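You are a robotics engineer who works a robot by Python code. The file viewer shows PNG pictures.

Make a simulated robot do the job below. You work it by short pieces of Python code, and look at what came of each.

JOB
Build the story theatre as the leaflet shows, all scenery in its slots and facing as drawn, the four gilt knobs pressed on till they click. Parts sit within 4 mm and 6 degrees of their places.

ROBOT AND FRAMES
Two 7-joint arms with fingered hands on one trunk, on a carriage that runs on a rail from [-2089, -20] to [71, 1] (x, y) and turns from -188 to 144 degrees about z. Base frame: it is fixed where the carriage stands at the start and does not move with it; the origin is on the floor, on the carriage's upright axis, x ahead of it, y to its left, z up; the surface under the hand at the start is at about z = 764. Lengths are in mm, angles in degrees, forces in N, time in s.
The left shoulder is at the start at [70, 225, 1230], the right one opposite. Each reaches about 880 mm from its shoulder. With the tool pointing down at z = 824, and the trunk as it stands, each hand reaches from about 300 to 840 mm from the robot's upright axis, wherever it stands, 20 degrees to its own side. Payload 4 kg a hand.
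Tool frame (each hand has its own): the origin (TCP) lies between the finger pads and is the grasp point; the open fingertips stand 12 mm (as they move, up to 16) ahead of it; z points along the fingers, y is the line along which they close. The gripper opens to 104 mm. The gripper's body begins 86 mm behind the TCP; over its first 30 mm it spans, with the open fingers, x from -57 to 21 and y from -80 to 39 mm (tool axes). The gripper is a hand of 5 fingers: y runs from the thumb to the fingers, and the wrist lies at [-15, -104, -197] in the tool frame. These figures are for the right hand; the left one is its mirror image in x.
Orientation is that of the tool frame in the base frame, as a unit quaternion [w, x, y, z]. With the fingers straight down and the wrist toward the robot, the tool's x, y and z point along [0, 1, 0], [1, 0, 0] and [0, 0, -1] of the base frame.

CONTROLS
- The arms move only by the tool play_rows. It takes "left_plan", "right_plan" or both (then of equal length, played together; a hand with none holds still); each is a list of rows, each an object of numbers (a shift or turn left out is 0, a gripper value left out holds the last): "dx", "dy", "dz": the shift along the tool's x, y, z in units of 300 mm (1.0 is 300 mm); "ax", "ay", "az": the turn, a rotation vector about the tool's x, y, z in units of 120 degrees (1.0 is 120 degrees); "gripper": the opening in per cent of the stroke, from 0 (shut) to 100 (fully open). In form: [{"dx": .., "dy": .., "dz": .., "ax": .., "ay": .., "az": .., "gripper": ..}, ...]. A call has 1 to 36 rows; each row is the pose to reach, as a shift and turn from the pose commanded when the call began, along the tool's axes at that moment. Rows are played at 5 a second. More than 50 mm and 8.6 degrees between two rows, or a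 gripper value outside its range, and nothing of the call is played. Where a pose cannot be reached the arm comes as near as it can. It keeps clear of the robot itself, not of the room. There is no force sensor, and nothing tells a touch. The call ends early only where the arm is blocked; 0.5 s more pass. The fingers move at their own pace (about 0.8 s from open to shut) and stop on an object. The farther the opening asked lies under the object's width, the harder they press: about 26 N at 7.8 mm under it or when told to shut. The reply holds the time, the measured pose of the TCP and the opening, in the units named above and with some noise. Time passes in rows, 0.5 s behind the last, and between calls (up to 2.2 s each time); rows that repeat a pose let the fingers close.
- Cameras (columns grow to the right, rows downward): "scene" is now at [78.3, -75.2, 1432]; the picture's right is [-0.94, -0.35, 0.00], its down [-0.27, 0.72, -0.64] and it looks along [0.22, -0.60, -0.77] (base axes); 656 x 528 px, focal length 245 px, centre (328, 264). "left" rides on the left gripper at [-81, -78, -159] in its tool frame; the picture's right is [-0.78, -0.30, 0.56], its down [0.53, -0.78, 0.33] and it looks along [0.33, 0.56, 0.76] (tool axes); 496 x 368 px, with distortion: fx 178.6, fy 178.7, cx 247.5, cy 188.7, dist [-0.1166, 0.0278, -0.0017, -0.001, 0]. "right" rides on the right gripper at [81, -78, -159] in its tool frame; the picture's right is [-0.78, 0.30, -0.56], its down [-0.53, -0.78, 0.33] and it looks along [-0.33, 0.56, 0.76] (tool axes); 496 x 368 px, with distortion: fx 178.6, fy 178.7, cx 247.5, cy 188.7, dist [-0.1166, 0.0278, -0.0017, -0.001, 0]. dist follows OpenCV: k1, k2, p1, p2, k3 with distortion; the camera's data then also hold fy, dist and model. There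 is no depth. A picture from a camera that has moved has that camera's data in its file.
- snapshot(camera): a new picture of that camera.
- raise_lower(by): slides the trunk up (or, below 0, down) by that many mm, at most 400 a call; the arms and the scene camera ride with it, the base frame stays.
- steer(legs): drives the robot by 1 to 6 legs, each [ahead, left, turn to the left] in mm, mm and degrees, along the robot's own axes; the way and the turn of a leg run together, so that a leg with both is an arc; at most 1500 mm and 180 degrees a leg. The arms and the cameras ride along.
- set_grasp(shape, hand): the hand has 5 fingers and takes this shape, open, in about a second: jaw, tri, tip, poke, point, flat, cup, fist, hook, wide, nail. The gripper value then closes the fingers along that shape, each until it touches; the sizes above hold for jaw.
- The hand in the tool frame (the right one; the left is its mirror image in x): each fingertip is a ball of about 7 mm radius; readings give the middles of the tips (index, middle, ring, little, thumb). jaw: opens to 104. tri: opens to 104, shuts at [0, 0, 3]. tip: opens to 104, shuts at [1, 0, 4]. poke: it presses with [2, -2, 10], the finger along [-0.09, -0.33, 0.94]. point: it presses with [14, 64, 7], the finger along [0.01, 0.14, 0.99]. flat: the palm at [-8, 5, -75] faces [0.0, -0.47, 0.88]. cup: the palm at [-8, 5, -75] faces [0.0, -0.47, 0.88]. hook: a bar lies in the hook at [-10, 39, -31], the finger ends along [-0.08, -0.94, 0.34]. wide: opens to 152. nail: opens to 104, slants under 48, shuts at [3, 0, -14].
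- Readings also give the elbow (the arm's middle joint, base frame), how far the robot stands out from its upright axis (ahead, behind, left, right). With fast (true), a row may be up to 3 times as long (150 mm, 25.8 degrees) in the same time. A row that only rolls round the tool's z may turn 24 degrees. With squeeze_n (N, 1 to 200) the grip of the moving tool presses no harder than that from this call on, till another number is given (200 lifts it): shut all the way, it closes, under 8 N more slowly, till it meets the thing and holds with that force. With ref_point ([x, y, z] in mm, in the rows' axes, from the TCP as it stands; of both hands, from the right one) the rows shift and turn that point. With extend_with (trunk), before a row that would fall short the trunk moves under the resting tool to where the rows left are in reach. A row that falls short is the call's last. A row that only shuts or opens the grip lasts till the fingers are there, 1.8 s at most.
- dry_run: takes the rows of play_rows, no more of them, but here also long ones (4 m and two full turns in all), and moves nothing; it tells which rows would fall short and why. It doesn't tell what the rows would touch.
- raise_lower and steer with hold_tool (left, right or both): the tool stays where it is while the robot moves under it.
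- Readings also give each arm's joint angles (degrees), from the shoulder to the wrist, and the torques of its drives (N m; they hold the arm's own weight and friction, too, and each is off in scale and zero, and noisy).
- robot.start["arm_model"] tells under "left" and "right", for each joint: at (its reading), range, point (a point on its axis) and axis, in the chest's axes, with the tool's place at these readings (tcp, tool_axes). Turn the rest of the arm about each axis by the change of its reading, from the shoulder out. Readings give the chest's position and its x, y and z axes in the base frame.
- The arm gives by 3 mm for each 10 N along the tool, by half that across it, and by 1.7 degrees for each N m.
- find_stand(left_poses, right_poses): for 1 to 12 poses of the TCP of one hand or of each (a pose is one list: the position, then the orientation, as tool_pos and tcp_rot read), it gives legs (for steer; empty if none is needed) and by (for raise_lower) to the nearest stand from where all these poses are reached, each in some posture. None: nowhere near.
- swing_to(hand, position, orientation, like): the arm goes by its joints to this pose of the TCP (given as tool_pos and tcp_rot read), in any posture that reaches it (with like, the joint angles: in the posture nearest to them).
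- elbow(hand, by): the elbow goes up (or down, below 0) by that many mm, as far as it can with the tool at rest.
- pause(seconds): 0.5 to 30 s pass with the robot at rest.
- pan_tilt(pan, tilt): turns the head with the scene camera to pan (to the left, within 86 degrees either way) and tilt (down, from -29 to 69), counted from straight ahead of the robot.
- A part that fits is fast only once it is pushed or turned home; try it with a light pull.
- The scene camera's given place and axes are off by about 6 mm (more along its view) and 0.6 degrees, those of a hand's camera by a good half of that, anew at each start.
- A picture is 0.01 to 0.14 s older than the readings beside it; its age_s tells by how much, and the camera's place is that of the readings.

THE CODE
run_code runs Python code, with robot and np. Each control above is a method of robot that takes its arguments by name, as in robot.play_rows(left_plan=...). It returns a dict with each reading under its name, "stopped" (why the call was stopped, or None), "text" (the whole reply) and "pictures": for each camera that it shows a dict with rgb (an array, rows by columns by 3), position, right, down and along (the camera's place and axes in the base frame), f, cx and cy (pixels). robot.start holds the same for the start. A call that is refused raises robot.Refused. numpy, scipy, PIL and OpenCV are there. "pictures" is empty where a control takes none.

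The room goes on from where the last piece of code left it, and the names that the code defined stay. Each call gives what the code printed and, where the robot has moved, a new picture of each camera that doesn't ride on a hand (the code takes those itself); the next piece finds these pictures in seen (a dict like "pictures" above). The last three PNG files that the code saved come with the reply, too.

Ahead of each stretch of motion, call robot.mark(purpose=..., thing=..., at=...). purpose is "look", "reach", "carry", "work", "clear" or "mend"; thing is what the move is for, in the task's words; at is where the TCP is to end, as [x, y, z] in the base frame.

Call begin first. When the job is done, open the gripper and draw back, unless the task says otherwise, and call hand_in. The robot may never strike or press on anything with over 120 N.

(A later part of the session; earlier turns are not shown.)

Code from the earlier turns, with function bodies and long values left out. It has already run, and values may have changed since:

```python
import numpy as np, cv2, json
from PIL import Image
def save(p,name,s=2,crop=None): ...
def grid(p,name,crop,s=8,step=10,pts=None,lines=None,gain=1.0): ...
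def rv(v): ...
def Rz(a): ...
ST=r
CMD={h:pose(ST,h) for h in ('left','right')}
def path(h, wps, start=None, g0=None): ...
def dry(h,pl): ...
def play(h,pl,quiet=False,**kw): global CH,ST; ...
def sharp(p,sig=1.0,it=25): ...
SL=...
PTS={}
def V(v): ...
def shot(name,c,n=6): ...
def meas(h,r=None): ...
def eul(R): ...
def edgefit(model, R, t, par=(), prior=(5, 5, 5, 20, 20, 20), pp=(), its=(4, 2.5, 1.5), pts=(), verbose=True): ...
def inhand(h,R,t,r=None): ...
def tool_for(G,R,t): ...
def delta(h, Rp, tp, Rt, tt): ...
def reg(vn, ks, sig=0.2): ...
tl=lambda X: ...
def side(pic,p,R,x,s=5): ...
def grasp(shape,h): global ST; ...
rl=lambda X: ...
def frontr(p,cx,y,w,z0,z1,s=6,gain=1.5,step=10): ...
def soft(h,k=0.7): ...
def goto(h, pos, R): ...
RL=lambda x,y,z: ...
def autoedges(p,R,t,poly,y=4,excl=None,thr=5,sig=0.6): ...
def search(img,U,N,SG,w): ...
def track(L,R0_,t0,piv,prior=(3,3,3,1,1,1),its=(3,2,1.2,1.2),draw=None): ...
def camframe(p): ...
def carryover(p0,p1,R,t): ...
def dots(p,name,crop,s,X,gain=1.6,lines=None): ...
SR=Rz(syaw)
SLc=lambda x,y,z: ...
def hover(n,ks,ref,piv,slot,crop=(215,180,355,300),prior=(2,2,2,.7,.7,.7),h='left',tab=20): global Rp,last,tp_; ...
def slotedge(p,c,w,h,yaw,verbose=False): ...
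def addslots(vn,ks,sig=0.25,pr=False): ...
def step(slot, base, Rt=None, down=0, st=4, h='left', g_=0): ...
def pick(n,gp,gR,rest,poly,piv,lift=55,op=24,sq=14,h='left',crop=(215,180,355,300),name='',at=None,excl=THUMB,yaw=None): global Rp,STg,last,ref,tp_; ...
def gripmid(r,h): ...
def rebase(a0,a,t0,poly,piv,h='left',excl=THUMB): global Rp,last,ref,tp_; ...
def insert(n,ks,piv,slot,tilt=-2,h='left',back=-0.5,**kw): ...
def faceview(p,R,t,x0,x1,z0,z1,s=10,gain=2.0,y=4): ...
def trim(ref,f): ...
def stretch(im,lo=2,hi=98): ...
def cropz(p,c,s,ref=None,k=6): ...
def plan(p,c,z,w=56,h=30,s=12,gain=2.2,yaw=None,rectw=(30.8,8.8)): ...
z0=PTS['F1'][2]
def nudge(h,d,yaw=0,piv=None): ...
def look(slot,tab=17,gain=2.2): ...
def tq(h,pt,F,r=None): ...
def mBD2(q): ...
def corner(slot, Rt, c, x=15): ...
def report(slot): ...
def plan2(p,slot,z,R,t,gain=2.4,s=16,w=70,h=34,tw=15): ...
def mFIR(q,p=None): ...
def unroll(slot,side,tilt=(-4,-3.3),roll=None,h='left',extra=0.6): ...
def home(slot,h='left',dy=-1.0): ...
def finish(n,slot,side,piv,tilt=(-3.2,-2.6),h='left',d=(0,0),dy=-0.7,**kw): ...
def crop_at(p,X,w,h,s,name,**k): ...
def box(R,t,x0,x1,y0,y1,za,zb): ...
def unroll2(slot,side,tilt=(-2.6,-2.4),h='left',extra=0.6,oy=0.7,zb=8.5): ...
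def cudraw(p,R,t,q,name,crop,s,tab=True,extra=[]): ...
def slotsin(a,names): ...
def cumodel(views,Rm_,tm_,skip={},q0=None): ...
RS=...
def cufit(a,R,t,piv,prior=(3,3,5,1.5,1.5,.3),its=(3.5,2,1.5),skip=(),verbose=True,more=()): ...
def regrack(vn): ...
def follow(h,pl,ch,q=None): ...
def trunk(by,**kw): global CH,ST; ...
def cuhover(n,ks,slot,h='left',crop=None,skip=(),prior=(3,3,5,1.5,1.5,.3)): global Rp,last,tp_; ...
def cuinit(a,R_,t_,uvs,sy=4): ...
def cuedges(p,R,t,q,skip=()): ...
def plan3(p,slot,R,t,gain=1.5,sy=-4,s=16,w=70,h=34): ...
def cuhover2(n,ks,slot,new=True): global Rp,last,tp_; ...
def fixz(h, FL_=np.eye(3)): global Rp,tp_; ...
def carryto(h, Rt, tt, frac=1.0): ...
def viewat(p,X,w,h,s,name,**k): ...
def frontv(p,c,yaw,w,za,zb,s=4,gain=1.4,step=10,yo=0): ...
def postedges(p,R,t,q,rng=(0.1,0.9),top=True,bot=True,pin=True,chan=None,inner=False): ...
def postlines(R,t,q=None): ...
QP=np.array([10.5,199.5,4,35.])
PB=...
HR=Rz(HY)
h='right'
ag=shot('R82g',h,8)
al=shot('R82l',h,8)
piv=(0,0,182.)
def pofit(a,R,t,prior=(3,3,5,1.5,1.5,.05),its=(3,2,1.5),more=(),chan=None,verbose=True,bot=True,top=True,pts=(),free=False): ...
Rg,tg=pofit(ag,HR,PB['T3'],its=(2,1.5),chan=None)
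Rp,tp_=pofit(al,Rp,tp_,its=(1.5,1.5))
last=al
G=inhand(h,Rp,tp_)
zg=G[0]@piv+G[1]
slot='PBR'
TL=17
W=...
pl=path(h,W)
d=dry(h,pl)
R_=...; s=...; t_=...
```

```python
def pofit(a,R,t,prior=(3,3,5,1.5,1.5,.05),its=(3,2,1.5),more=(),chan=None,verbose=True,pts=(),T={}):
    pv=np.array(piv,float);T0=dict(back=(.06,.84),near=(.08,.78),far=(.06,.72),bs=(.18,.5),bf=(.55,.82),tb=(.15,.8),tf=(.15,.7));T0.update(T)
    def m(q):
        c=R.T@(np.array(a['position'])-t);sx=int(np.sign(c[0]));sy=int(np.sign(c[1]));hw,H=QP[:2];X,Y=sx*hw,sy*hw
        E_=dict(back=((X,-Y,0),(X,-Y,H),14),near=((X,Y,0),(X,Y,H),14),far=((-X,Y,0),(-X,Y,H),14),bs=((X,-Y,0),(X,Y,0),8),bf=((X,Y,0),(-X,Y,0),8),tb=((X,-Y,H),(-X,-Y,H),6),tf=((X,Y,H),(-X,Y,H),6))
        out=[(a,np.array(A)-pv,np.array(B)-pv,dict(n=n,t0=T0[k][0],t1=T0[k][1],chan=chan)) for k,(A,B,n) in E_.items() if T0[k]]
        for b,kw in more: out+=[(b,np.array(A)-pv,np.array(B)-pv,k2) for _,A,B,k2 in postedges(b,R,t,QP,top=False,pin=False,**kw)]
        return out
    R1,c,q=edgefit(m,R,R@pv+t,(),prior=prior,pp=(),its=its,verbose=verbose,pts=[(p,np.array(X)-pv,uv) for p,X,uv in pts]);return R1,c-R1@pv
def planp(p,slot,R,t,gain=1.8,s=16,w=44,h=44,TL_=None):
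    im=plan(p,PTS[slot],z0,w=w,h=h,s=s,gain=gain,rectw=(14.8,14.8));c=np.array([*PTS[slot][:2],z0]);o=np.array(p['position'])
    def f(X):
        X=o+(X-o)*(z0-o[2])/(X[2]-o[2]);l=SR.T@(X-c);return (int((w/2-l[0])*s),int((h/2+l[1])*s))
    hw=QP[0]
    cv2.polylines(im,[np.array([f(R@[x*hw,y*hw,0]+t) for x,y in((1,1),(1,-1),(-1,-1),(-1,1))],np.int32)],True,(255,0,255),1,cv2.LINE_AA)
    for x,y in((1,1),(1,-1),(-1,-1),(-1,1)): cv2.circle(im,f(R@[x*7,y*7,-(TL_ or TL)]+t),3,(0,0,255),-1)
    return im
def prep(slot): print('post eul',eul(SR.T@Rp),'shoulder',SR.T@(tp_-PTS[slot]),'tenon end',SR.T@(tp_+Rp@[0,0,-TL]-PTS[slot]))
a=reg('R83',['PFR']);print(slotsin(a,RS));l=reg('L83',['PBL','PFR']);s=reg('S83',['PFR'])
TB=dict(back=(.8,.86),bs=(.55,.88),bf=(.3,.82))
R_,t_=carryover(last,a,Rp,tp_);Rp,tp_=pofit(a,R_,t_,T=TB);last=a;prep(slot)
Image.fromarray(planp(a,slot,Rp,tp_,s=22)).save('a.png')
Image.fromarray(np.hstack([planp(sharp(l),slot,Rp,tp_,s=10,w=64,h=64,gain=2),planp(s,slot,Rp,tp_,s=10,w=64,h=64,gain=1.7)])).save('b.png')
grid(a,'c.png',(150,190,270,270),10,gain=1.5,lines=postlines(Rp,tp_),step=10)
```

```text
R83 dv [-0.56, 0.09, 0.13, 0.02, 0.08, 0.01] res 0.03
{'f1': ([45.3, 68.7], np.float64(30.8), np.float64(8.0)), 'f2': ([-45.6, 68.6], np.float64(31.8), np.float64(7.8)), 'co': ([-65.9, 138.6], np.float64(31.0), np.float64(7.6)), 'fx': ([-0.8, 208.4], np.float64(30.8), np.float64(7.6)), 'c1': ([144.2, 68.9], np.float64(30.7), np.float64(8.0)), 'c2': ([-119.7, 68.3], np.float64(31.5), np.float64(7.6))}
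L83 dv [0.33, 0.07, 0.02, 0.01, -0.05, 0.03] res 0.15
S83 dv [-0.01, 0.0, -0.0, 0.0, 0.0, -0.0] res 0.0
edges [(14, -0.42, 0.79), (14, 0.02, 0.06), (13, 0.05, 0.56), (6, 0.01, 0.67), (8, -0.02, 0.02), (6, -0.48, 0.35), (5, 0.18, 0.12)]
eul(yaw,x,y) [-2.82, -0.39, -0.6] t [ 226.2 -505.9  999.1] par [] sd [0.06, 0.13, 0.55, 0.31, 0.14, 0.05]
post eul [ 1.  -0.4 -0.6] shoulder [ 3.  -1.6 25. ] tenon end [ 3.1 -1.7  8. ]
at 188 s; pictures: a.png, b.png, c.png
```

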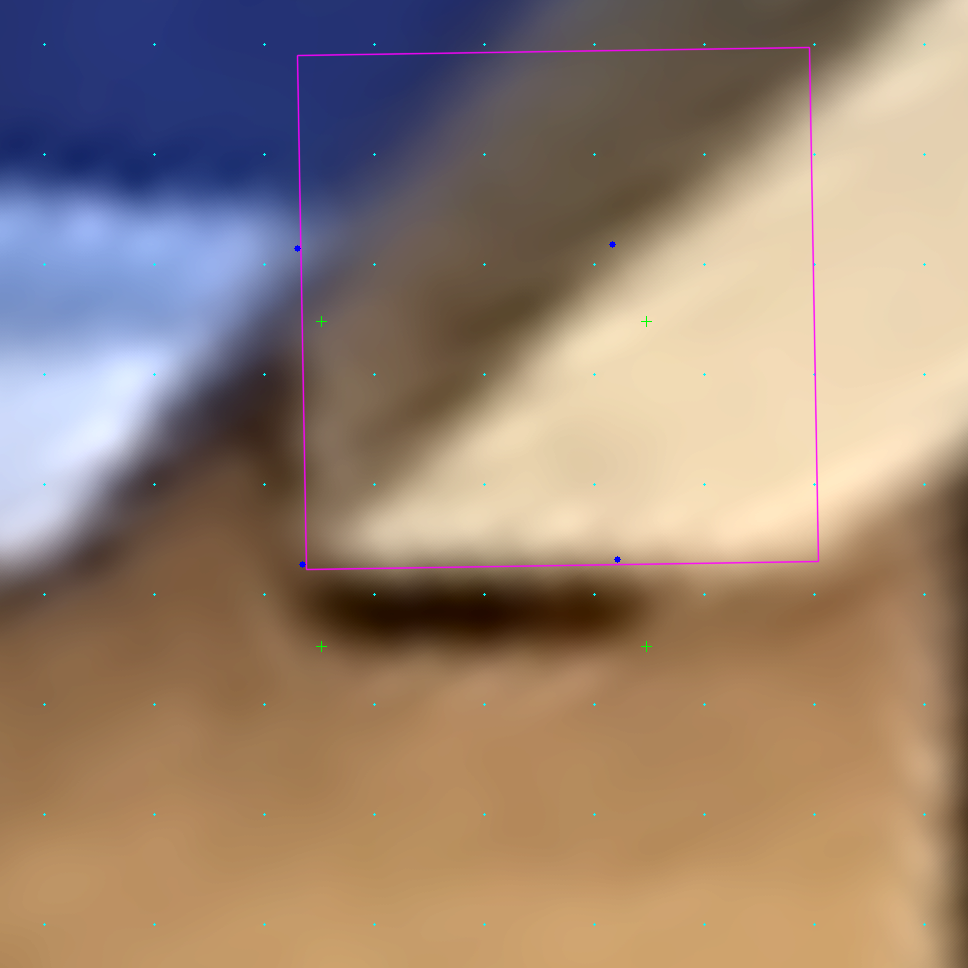

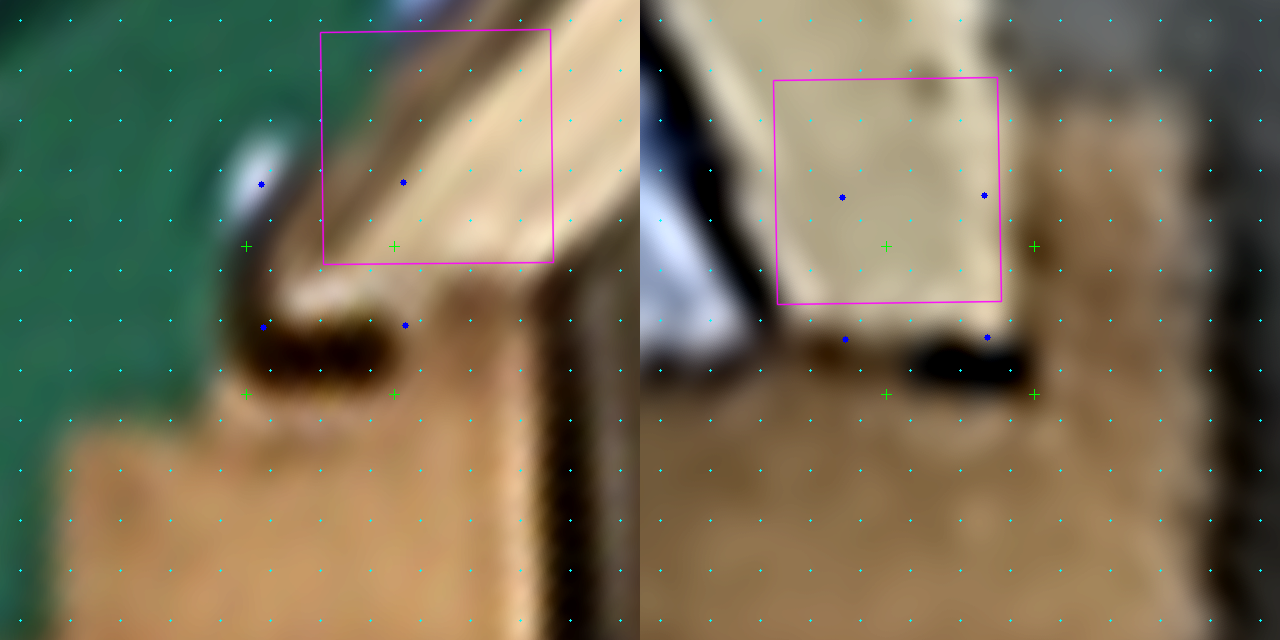

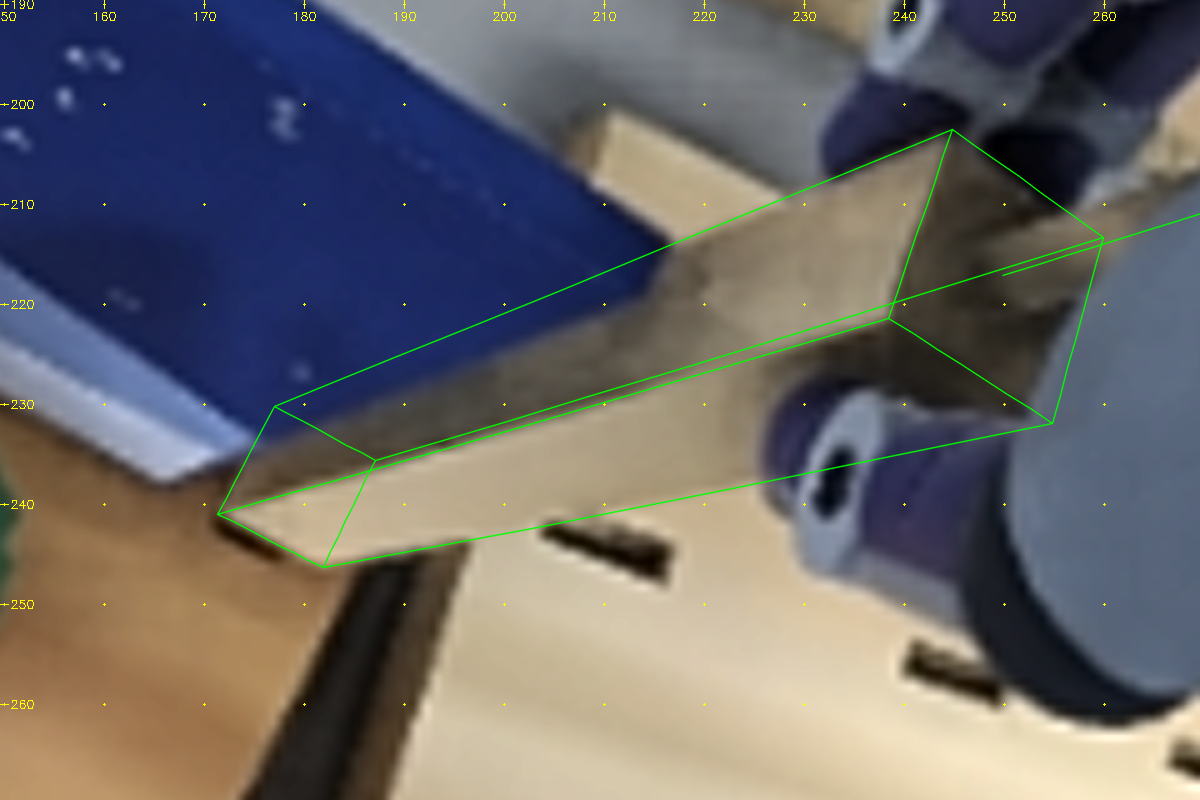

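```python
def pofit(a,R,t,prior=(3,3,5,1.5,1.5,.05),its=(3,2,1.5),more=(),chan=None,verbose=True,pts=(),T={}):
    pv=np.array(piv,float);T0=dict(back=(.06,.84),near=(.08,.78),far=(.06,.72),bs=(.18,.5),bf=(.55,.82),tb=(.15,.8),tf=(.15,.7));T0.update(T)
    def ed(a,T0):
        c=R.T@(np.array(a['position'])-t);sx=int(np.sign(c[0]));sy=int(np.sign(c[1]));hw,H=QP[:2];X,Y=sx*hw,sy*hw;x,y=sx*7,sy*7
        E_=dict(back=((X,-Y,0),(X,-Y,H),14),near=((X,Y,0),(X,Y,H),14),far=((-X,Y,0),(-X,Y,H),14),bs=((X,-Y,0),(X,Y,0),8),bf=((X,Y,0),(-X,Y,0),8),tb=((X,-Y,H),(-X,-Y,H),6),tf=((X,Y,H),(-X,Y,H),6),
                ef=((x,y,-TL),(-x,y,-TL),5),es=((x,-y,-TL),(x,y,-TL),5))
        return [(a,np.array(A)-pv,np.array(B)-pv,dict(n=n,t0=T0[k][0],t1=T0[k][1],chan=chan)) for k,(A,B,n) in E_.items() if T0.get(k)]
    m=lambda q:ed(a,T0)+[e for b,Tb in more for e in ed(b,Tb)]
    R1,c,q=edgefit(m,R,R@pv+t,(),prior=prior,pp=(),its=its,verbose=verbose,pts=[(p,np.array(X)-pv,uv) for p,X,uv in pts]);return R1,c-R1@pv
TB=dict(back=(.8,.86),bs=None,bf=(.3,.82))
for nm,mo in (('own',()),('+left',[(l,dict(near=(.05,.7),far=(.05,.7),ef=(.2,.7)))]),('+scene',[(s,dict(back=(.04,.25),far=(.04,.3),ef=(.1,.6)))]),('all',[(l,dict(near=(.05,.7),far=(.05,.7),ef=(.2,.7))),(s,dict(back=(.04,.25),far=(.04,.3),ef=(.1,.6)))])):
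    print(nm);R1,t1=pofit(a,Rp,tp_,T=TB,more=mo,its=(2,1.5));print('  eul',eul(SR.T@R1),'end',SR.T@(t1+R1@[0,0,-TL]-PTS[slot]))
viewat(sharp(l),PTS[slot]+[0,0,110],90,110,8,'a.png',gain=1.8,step=10,lines=postlines(R1,t1))
```

```text
own
edges [(14, -0.43, 0.79), (14, 0.01, 0.06), (13, 0.04, 0.56), (8, 0.0, 0.03), (6, -0.46, 0.35), (5, 0.2, 0.12)]
eul(yaw,x,y) [-2.82, -0.38, -0.61] t [ 226.2 -505.9  999.1] par [] sd [0.07, 0.18, 0.57, 0.31, 0.15, 0.05]
  eul [ 1.  -0.4 -0.6] end [ 3.2 -1.6  8. ]
+left
edges [(14, -0.68, 0.82), (14, -0.18, 0.06), (13, -0.1, 0.54), (8, -0.03, 0.03), (6, -0.4, 0.24), (5, 0.35, 0.12), (14, 0.19, 0.11), (9, 0.33, 0.2), (5, 0.17, 0.04)]
eul(yaw,x,y) [-2.93, -0.44, -0.55] t [ 226.7 -505.8  999.1] par [] sd [0.07, 0.16, 0.53, 0.33, 0.18, 0.05]
  eul [ 0.9 -0.4 -0.5] end [ 3.5 -1.7  8. ]
+scene
edges [(14, -0.37, 0.78), (14, -0.02, 0.06), (13, 0.05, 0.56), (8, -0.02, 0.03), (6, -0.48, 0.36), (5, 0.19, 0.13), (14, -0.09, 0.09), (14, 0.57, 0.74), (5, -0.09, 0.05)]
eul(yaw,x,y) [-3.05, -0.39, -0.63] t [ 226.1 -505.9  999.1] par [] sd [0.06, 0.14, 0.5, 0.3, 0.14, 0.05]
  eul [ 0.8 -0.4 -0.6] end [ 3.2 -1.7  8. ]
all
edges [(14, -0.6, 0.8), (14, -0.2, 0.07), (13, -0.06, 0.55), (8, -0.07, 0.04), (6, -0.4, 0.25), (5, 0.33, 0.14), (14, 0.18, 0.11), (9, 0.38, 0.2), (5, 0.12, 0.05), (14, -0.12, 0.09), (14, 0.52, 0.75), (5, -0.06, 0.05)]
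eul(yaw,x,y) [-3.28, -0.45, -0.52] t [ 226.5 -505.9  999.1] par [] sd [0.07, 0.14, 0.47, 0.31, 0.16, 0.05]
  eul [ 0.5 -0.4 -0.5] end [ 3.2 -1.8  8. ]
at 188 s; pictures: a.png
```

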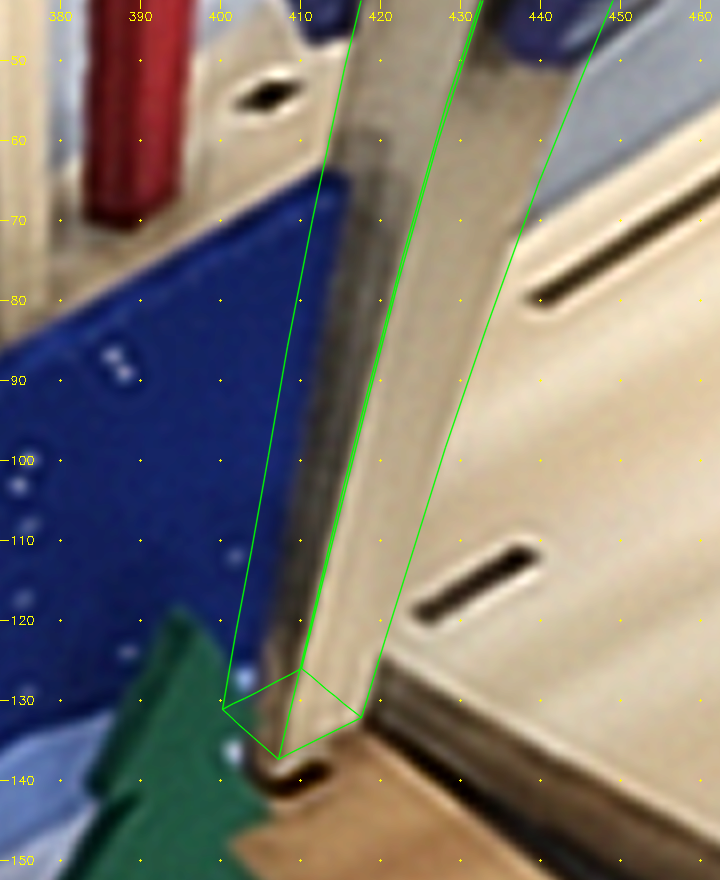

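```python
def pohover(n,slot,T,ks,h='right',obs=(),gain=1.8):
    global Rp,tp_,last
    nm=h[0].upper()+n;shot(nm,h,8);a=reg(nm,ks);mo=[];ims=[]
    for cam,kk,Tb in obs:
        vn=cam[0].upper()+n;shot(vn,cam,8);mo.append((reg(vn,kk),Tb))
    R_,t_=carryover(last,a,Rp,tp_);p,Rt=meas(h);t_=t_+Rt[:,2]*(zg[2]-(Rt.T@(R_@piv+t_-p))[2])
    Rp,tp_=pofit(a,R_,t_,T=T,more=mo);last=a;prep(slot)
    f=lambda p:sharp(p) if p['rgb'].shape[1]<600 and abs(np.array(p['position'])-np.array(ST['left_tool_pos'])).max()<200 else p
    Image.fromarray(planp(f(a),slot,Rp,tp_,s=20,gain=gain)).save('a.png')
    if mo: Image.fromarray(np.hstack([planp(f(b),slot,Rp,tp_,s=10,w=64,h=64,gain=1.8) for b,_ in mo])).save('b.png')
def poto(slot,z,h='right',off=(0,0),Rt=None,lead=2.5):
    Rt=SR if Rt is None else Rt
    w=delta(h,Rp,tp_,Rt,PTS[slot]+SR@[off[0],off[1],z]+Rt@[0,0,TL]);print('move',w[0]-CMD[h][0])
    play(h,path(h,[(w[0]+[0,0,lead],w[1],None,6),(*w,None,4)]));print(ST[h+'_fingertips'])
OB=[('left',['PBL','PFR'],dict(near=(.05,.7),far=(.05,.7))),('scene',['PFR'],dict(back=(.04,.25)))]
Rp,tp_=R1,t1
poto(slot,2.5);pohover('84',slot,TB,['PFR'],obs=OB)
```

```text
move [-1.4  0.3 -5.5]
right t 188.9 pos [ 224.3 -505.2  995.9] err [ 0.8  1.3 -1.3] rot err [-0.05, -0.04, -0.28] open 18.2 q [51.2, -4.1, -86.5, 74.3, 12.0, -89.4, 88.7] tq [14.52, -4.91, 6.37, 4.62, -0.78, -0.13, 0.01] elb [-81.4, -348.6, 1228.4] chestz 1439.2
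[[8.3, 14.4, 3.9], [-8.2, 16.4, 4.7], [-25.1, -5.0, -65.8], [-36.8, -6.3, -69.4], [-0.4, -17.3, 3.0]]
R84 dv [-0.38, 0.05, 0.09, 0.01, 0.06, 0.01] res 0.02
L84 dv [0.36, 0.1, 0.01, 0.01, -0.06, 0.04] res 0.17
S84 dv [-0.04, -0.01, -0.0, -0.0, 0.01, -0.0] res 0.01
edges [(14, -0.13, 0.05), (14, -0.1, 0.1), (13, 0.11, 0.45), (8, -0.04, 0.03), (6, -0.07, 0.23), (5, 0.05, 0.21), (14, 0.1, 0.09), (10, 0.39, 0.78), (14, -0.03, 0.03)]
eul(yaw,x,y) [-4.07, 1.25, -0.25] t [ 223.7 -505.6  993.2] par [] sd [0.06, 0.1, 0.39, 0.17, 0.12, 0.05]
post eul [-0.2  1.3 -0.3] shoulder [-0.6  3.8 19.2] tenon end [-0.5  4.2  2.2]
at 189 s; pictures: scene, a.png, b.png
```

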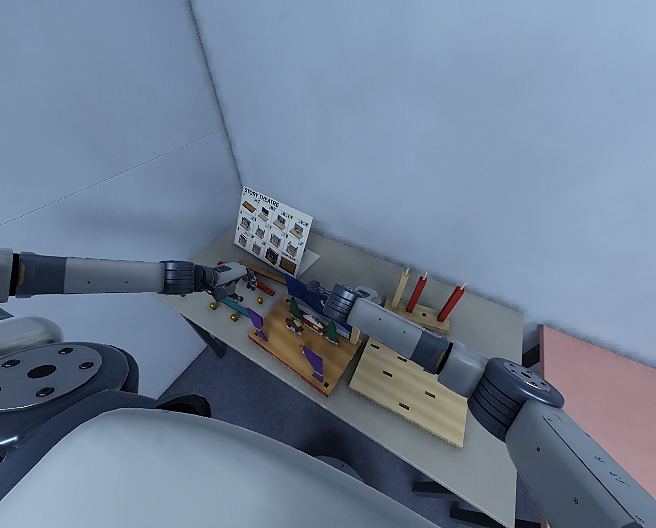

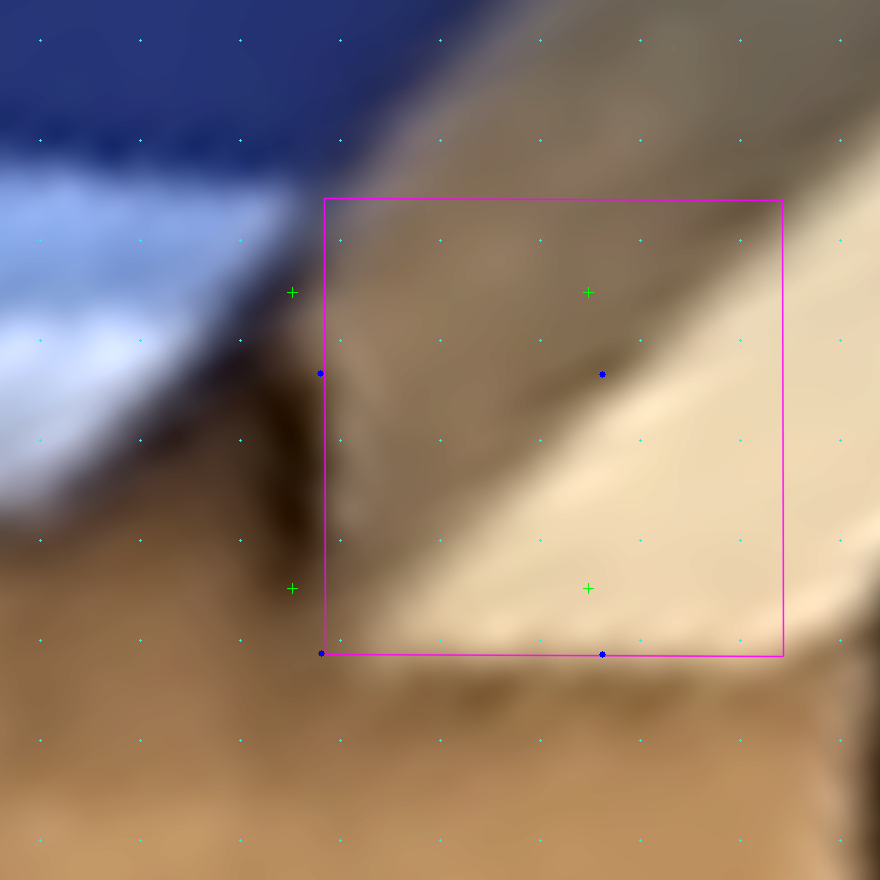

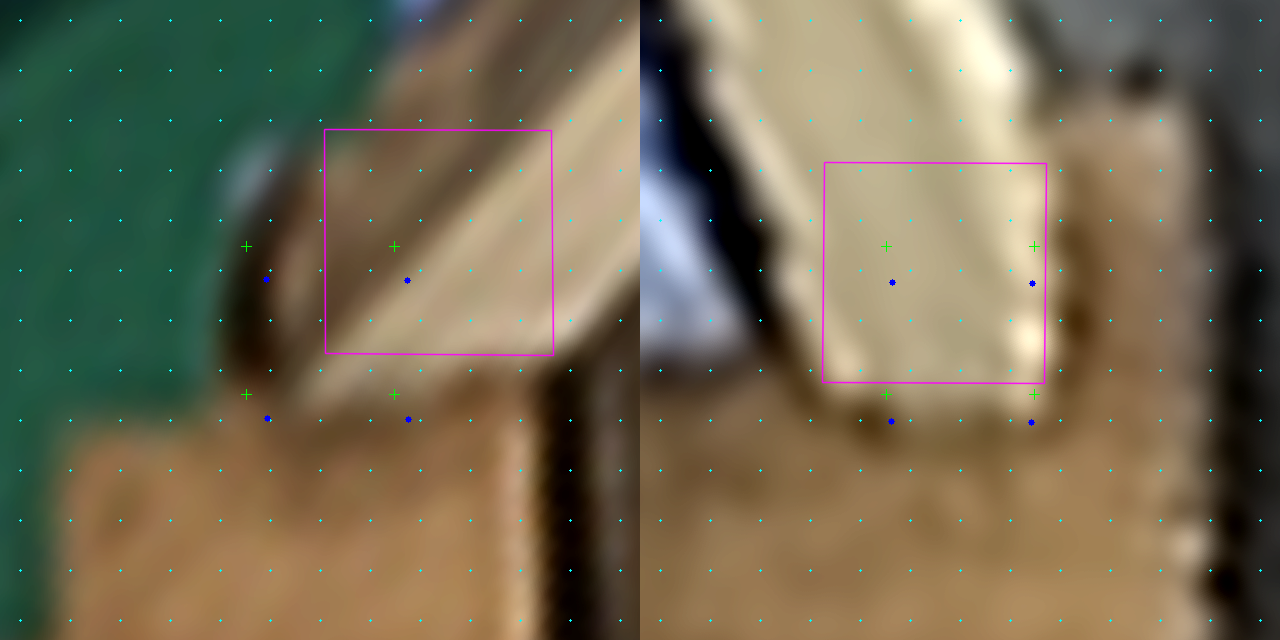

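```python
def vtx(sg): return np.array([7*sg[0],7*sg[1],-TL],float)
def lean(sg,th): return SR@rv([-sg[1]*th,sg[0]*th,0])
def vpose(slot,sg,th,c):
    Rt=lean(sg,th);return Rt,PTS[slot]+SR@np.array(c,float)-Rt@vtx(sg)
def vrep(slot,sg):
    v=SR.T@(tp_+Rp@vtx(sg)-PTS[slot]);print('vertex',v,'to walls',7.4-v[:2]*sg);return v
sg=np.array([-1,-1]);h='right'
W=[(*delta(h,Rp,tp_,*vpose(slot,sg,5,(-5.5,-3.5,4))),None,14),(*delta(h,Rp,tp_,*vpose(slot,sg,13,(-4,-4,3.5))),None,14)]
pl=path(h,W);d=dry(h,pl);print(len(pl),d)
if 'every row' in d:
    play(h,pl);print(ST[h+'_fingertips'])
    TB=dict(bs=None,bf=(.3,.82));OB=[('left',['PBL','PFR'],dict(near=(.05,.7),far=(.05,.7))),('scene',['PFR'],dict(back=(.04,.25)))]
    pohover('85',slot,TB,['PFR'],obs=OB);vrep(slot,sg)
    grid(last,'c.png',(150,190,270,270),10,gain=1.5,lines=postlines(Rp,tp_),step=10)
```

```text
5 every row is in reach
right fingertips at the last pose, as now bent (base frame): [[187.0, -560.0, 986.0], [172.0, -560.0, 983.0], [146.0, -549.0, 1053.0], [133.0, -548.0, 1055.0], [181.0, -528.0, 991.0]]
right t 190.5 pos [ 180.9 -545.2  988.9] err [ 1.1  0.6 -2.7] rot err [-0.16, 0.17, -0.05] open 18.0 q [49.8, 8.0, -76.0, 77.6, 24.4, -74.5, 81.0] tq [15.13, -2.24, 6.51, 5.23, -0.58, 0.12, 0.12] elb [-154.3, -354.3, 1224.0] chestz 1439.3
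[[8.3, 14.4, 3.9], [-7.9, 15.6, 3.7], [-25.1, -5.0, -65.8], [-36.8, -6.3, -69.4], [-0.4, -17.3, 3.0]]
R85 dv [-0.64, -0.25, -0.11, -0.05, 0.09, 0.03] res 0.11
L85 dv [0.3, 0.04, 0.03, 0.0, -0.05, 0.03] res 0.14
S85 dv [-0.05, -0.01, -0.01, -0.0, 0.02, -0.0] res 0.01
edges [(14, 0.08, 0.16), (14, -0.05, 0.15), (12, 0.06, 0.38), (8, -0.23, 0.06), (6, -0.04, 0.22), (5, 0.02, 0.26), (14, 0.07, 0.12), (12, 0.17, 0.35), (14, -0.42, 0.09)]
eul(yaw,x,y) [-1.69, 12.08, -11.6] t [ 181.9 -545.   986.5] par [] sd [0.11, 0.15, 0.39, 0.22, 0.11, 0.05]
post eul [  2.1  12.1 -11.6] shoulder [-5.3 -3.6 20.1] tenon end [-2.  -0.   3.8]
vertex [-8.6 -6.8  1. ] to walls [-1.2  0.6]
at 191 s; pictures: scene, a.png, b.png, c.png
```

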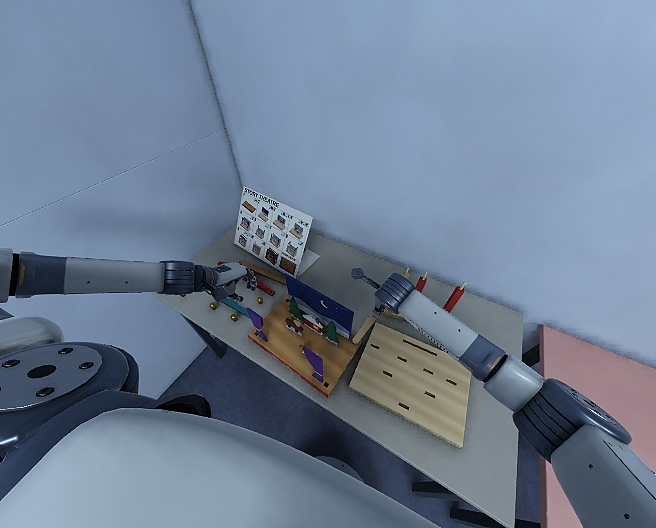

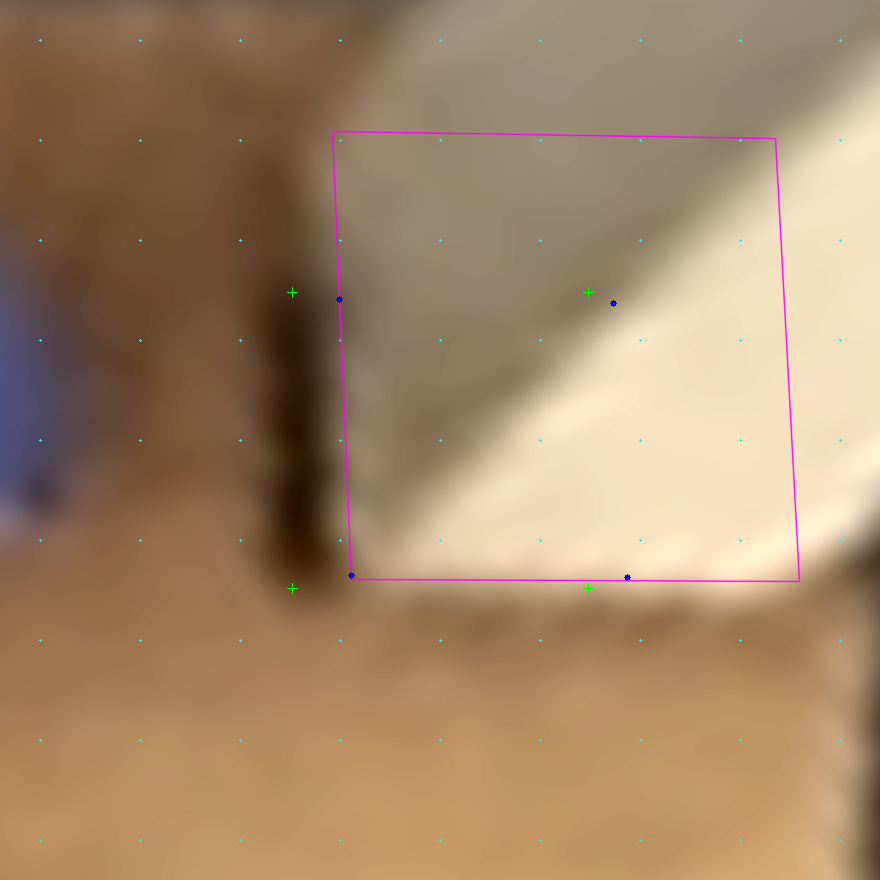

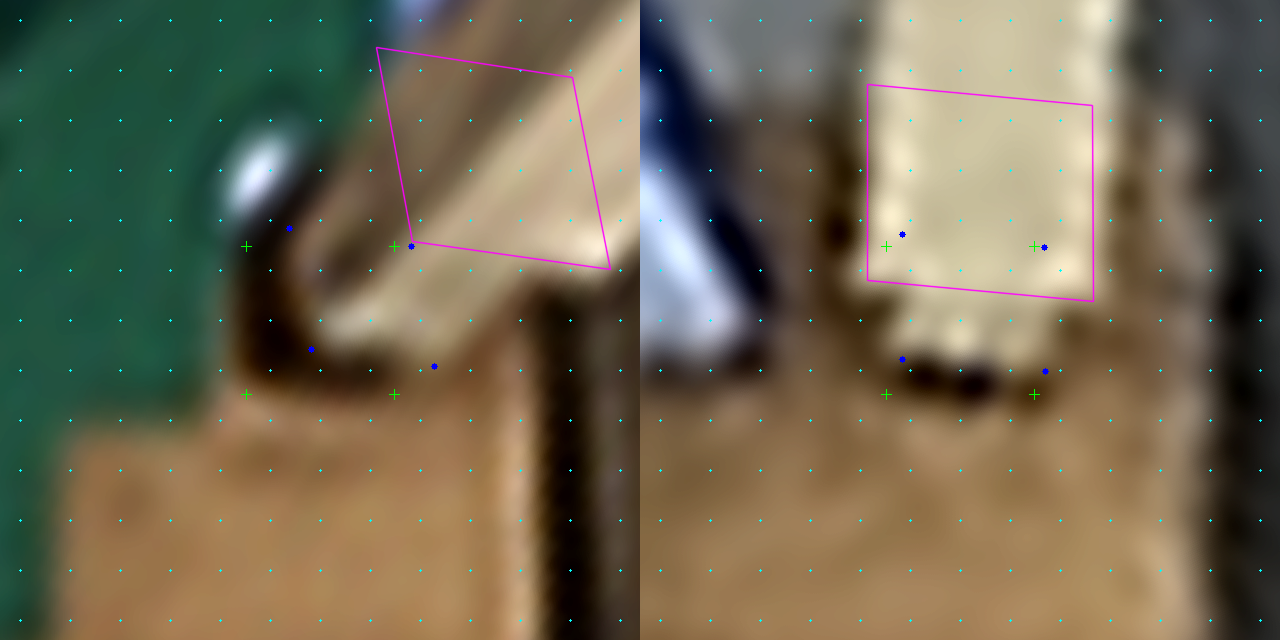

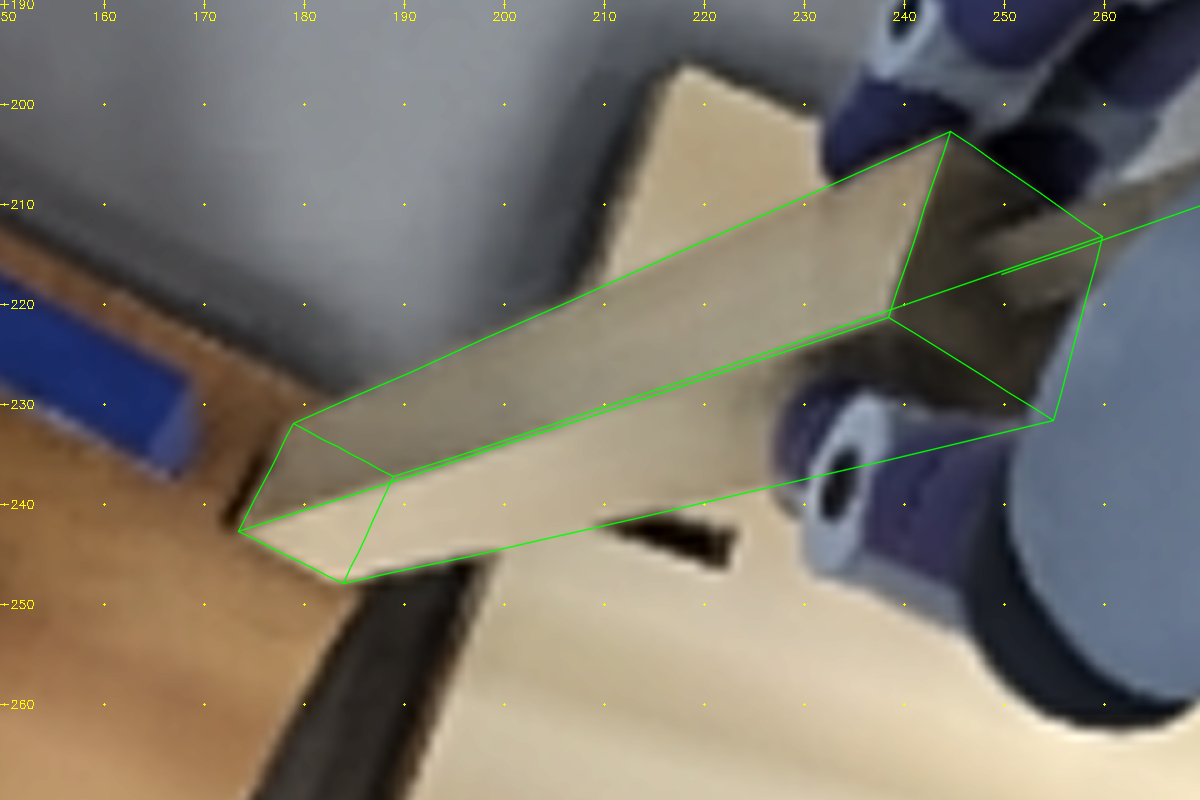

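```python
w0=nudge(h,(4.0,2.2,0.5));w1=nudge(h,(4.0,2.2,-2.2));play(h,path(h,[(*w0,None,6),(*w1,None,4)]));print(ST[h+'_fingertips'])
TB=dict(bs=(.15,.4),bf=(.3,.82))
pohover('86',slot,TB,['PFR'],obs=OB);v=vrep(slot,sg)
```

```text
right t 191.3 pos [ 182.9 -543.9  987.7] err [-1.1 -0.  -1.7] rot err [-0.29, 0.17, 0.06] open 17.6 q [49.6, 7.5, -76.2, 77.3, 24.0, -74.5, 81.2] tq [14.93, -2.7, 6.56, 4.85, -0.59, 0.27, 0.04] elb [-149.7, -353.7, 1222.2] chestz 1439.3
[[9.3, 15.1, 4.3], [-8.7, 16.1, 4.4], [-25.1, -5.0, -65.8], [-36.8, -6.3, -69.4], [-0.4, -17.3, 3.0]]
R86 dv [-0.28, -0.24, -0.1, -0.04, 0.04, 0.02] res 0.07
L86 dv [0.32, 0.13, -0.02, 0.02, -0.05, 0.03] res 0.16
S86 dv [-0.0, -0.01, 0.0, -0.01, 0.0, -0.0] res 0.01
edges [(13, -0.06, 0.19), (14, -0.06, 0.11), (13, -0.06, 0.62), (8, -0.12, 0.04), (8, 0.03, 0.06), (6, -0.09, 0.21), (5, 0.29, 0.46), (13, 0.13, 0.11), (13, 0.15, 0.4), (14, -0.12, 0.05)]
eul(yaw,x,y) [-1.05, 11.19, -11.99] t [ 184.3 -542.9  985.3] par [] sd [0.1, 0.11, 0.38, 0.23, 0.12, 0.05]
post eul [  2.8  11.2 -12. ] shoulder [-2.2 -3.7 18.6] tenon end [ 1.2 -0.3  2.3]
vertex [-5.4 -7.2 -0.5] to walls [2.  0.2]
at 191 s; pictures: scene, a.png, b.png
```

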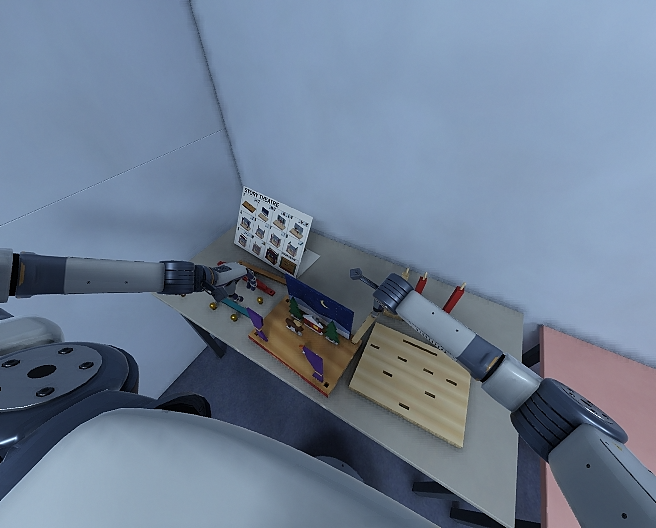

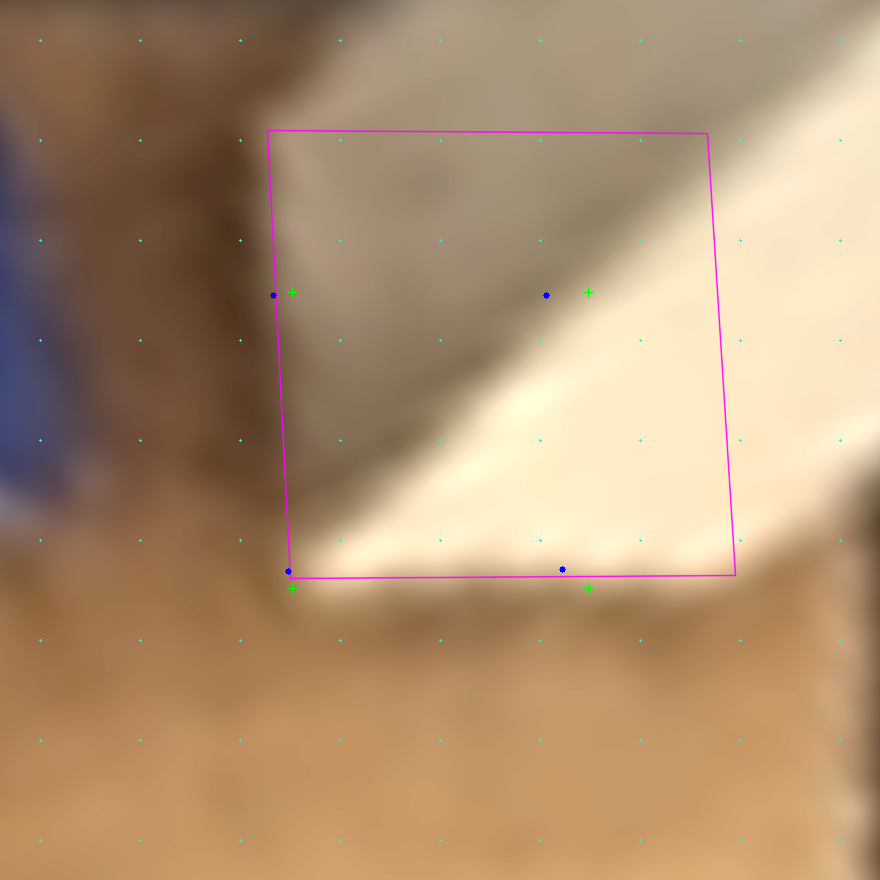

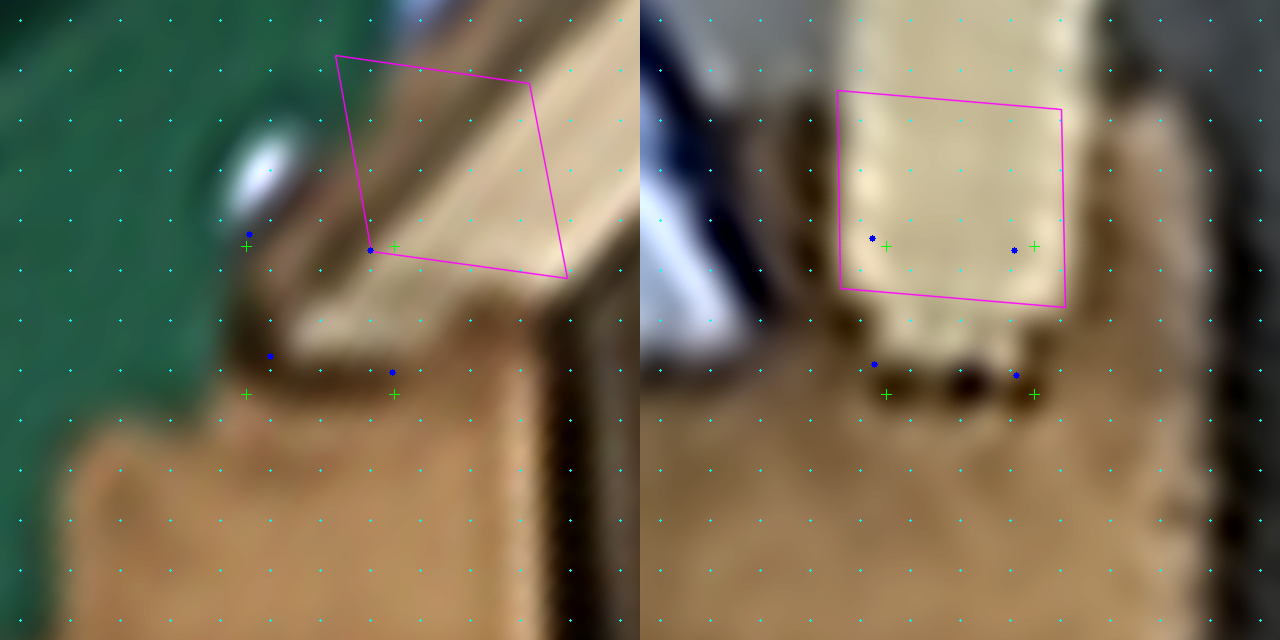

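```python
w1=nudge(h,(-0.3,0.8,-2.0));play(h,path(h,[(*w1,None,4)]));print(ST[h+'_fingertips'])
pohover('87',slot,TB,['PFR'],obs=OB);v=vrep(slot,sg)
```

```text
right t 192.0 pos [ 183.7 -542.3  987.2] err [-0.   0.8 -0.2] rot err [-0.29, 0.17, 0.06] open 16.8 q [49.5, 7.6, -76.2, 77.3, 23.8, -74.4, 81.3] tq [14.75, -2.67, 6.58, 4.93, -0.54, 0.26, 0.06] elb [-151.8, -351.9, 1222.4] chestz 1439.3
[[9.3, 15.1, 4.3], [-8.7, 16.1, 4.4], [-25.1, -5.0, -65.8], [-36.8, -6.3, -69.4], [-0.4, -17.3, 3.0]]
R87 dv [-0.5, -0.53, -0.2, -0.1, 0.07, 0.03] res 0.14
L87 dv [0.29, 0.13, -0.02, 0.02, -0.05, 0.03] res 0.15
S87 dv [-0.03, 0.02, -0.01, 0.01, 0.01, -0.0] res 0.0
edges [(13, 0.0, 0.18), (14, -0.07, 0.12), (14, 0.03, 0.74), (8, -0.19, 0.05), (8, -0.04, 0.05), (6, -0.02, 0.35), (4, 0.08, 0.5), (14, 0.06, 0.12), (13, 0.33, 0.56), (14, -0.47, 0.16)]
eul(yaw,x,y) [-2.09, 11.31, -11.64] t [ 184.2 -541.1  984.6] par [] sd [0.1, 0.12, 0.39, 0.24, 0.14, 0.05]
post eul [  1.7  11.3 -11.6] shoulder [-2.8 -2.2 17.7] tenon end [0.5 1.1 1.4]
vertex [-6.1 -5.6 -1.4] to walls [1.3 1.8]
at 192 s; pictures: scene, a.png, b.png
```

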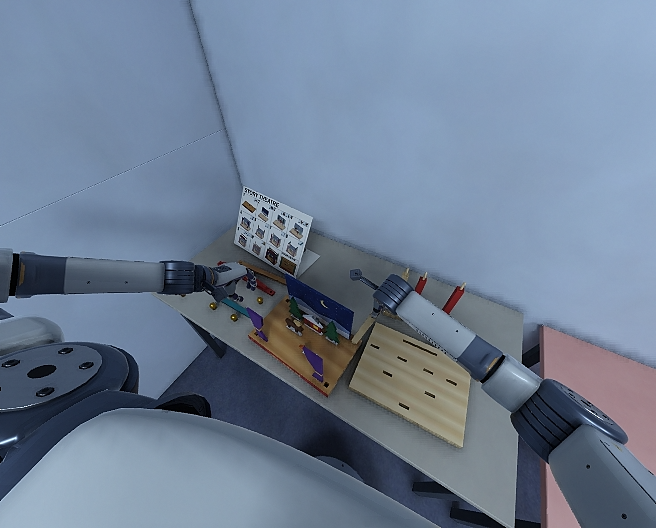

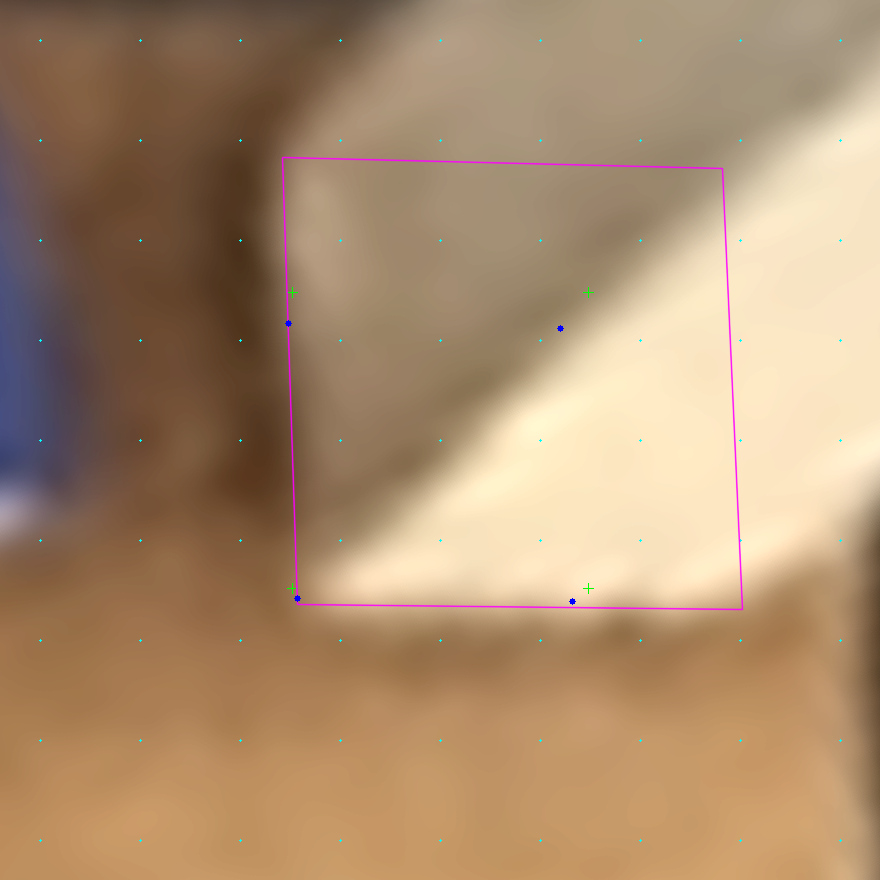

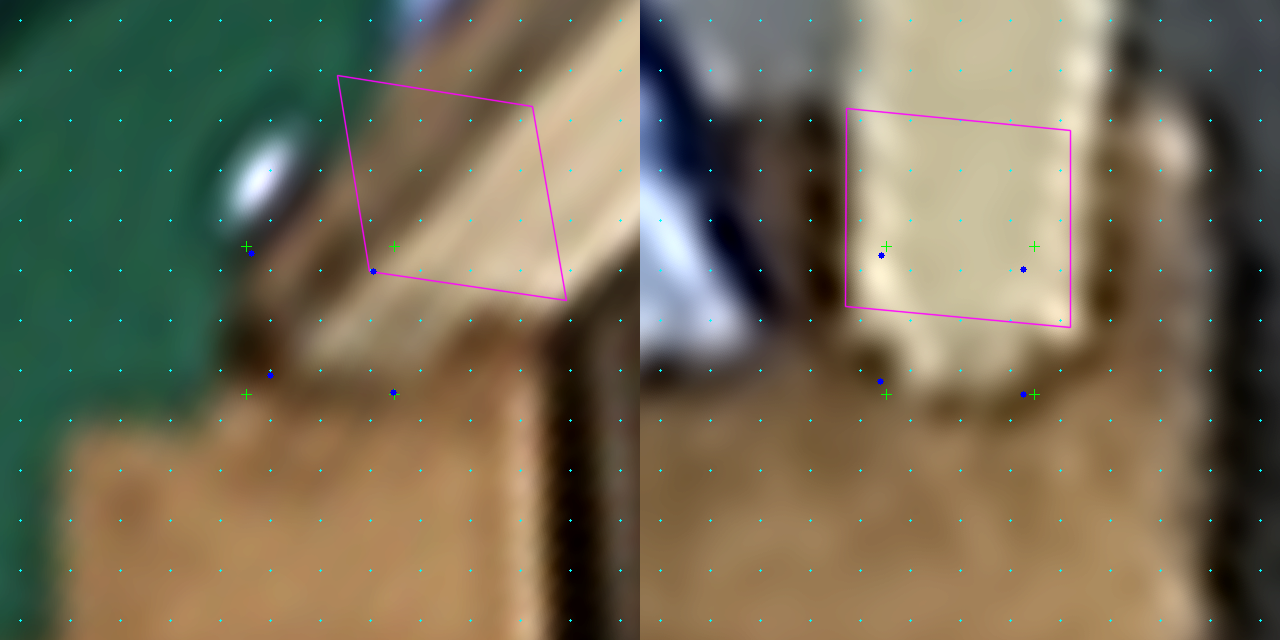

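```python
w0=nudge(h,(-3.8,-4.3,-0.8));w1=nudge(h,(-4.5,-5.0,-3.2));play(h,path(h,[(*w0,None,7),(*w1,None,4)]));print(ST[h+'_fingertips'])
pohover('88',slot,TB,['PFR'],obs=OB);v=vrep(slot,sg)
```

```text
right t 193.0 pos [ 177.8 -547.6  983.2] err [-1.1  0.2 -1. ] rot err [-0.29, 0.17, 0.06] open 18.3 q [49.4, 8.1, -76.0, 76.8, 24.0, -73.5, 80.6] tq [14.88, -1.68, 6.57, 5.15, -0.57, 0.12, 0.08] elb [-156.5, -352.8, 1223.0] chestz 1439.3
[[9.3, 15.1, 4.3], [-8.7, 16.1, 4.4], [-25.1, -5.0, -65.8], [-36.8, -6.3, -69.4], [-0.4, -17.3, 3.0]]
R88 dv [-0.4, -0.52, -0.21, -0.1, 0.06, 0.02] res 0.12
L88 dv [0.3, 0.15, -0.04, 0.03, -0.05, 0.03] res 0.16
S88 dv [-0.04, 0.01, -0.01, 0.0, 0.01, -0.0] res 0.0
edges [(13, -0.01, 0.13), (14, -0.18, 0.13), (14, 0.05, 0.57), (8, -0.17, 0.06), (8, -0.06, 0.04), (6, -0.17, 0.46), (5, 0.26, 0.31), (14, 0.24, 0.11), (12, 0.44, 0.66), (14, -0.8, 0.12)]
eul(yaw,x,y) [-1.71, 12.7, -13.22] t [ 179.3 -545.8  981.1] par [] sd [0.11, 0.12, 0.42, 0.23, 0.12, 0.05]
post eul [  2.1  12.7 -13.2] shoulder [-2.9 -2.8 16.2] tenon end [0.8 1.  0.1]
vertex [-5.7 -5.7 -3. ] to walls [1.7 1.7]
at 193 s; pictures: scene, a.png, b.png
```

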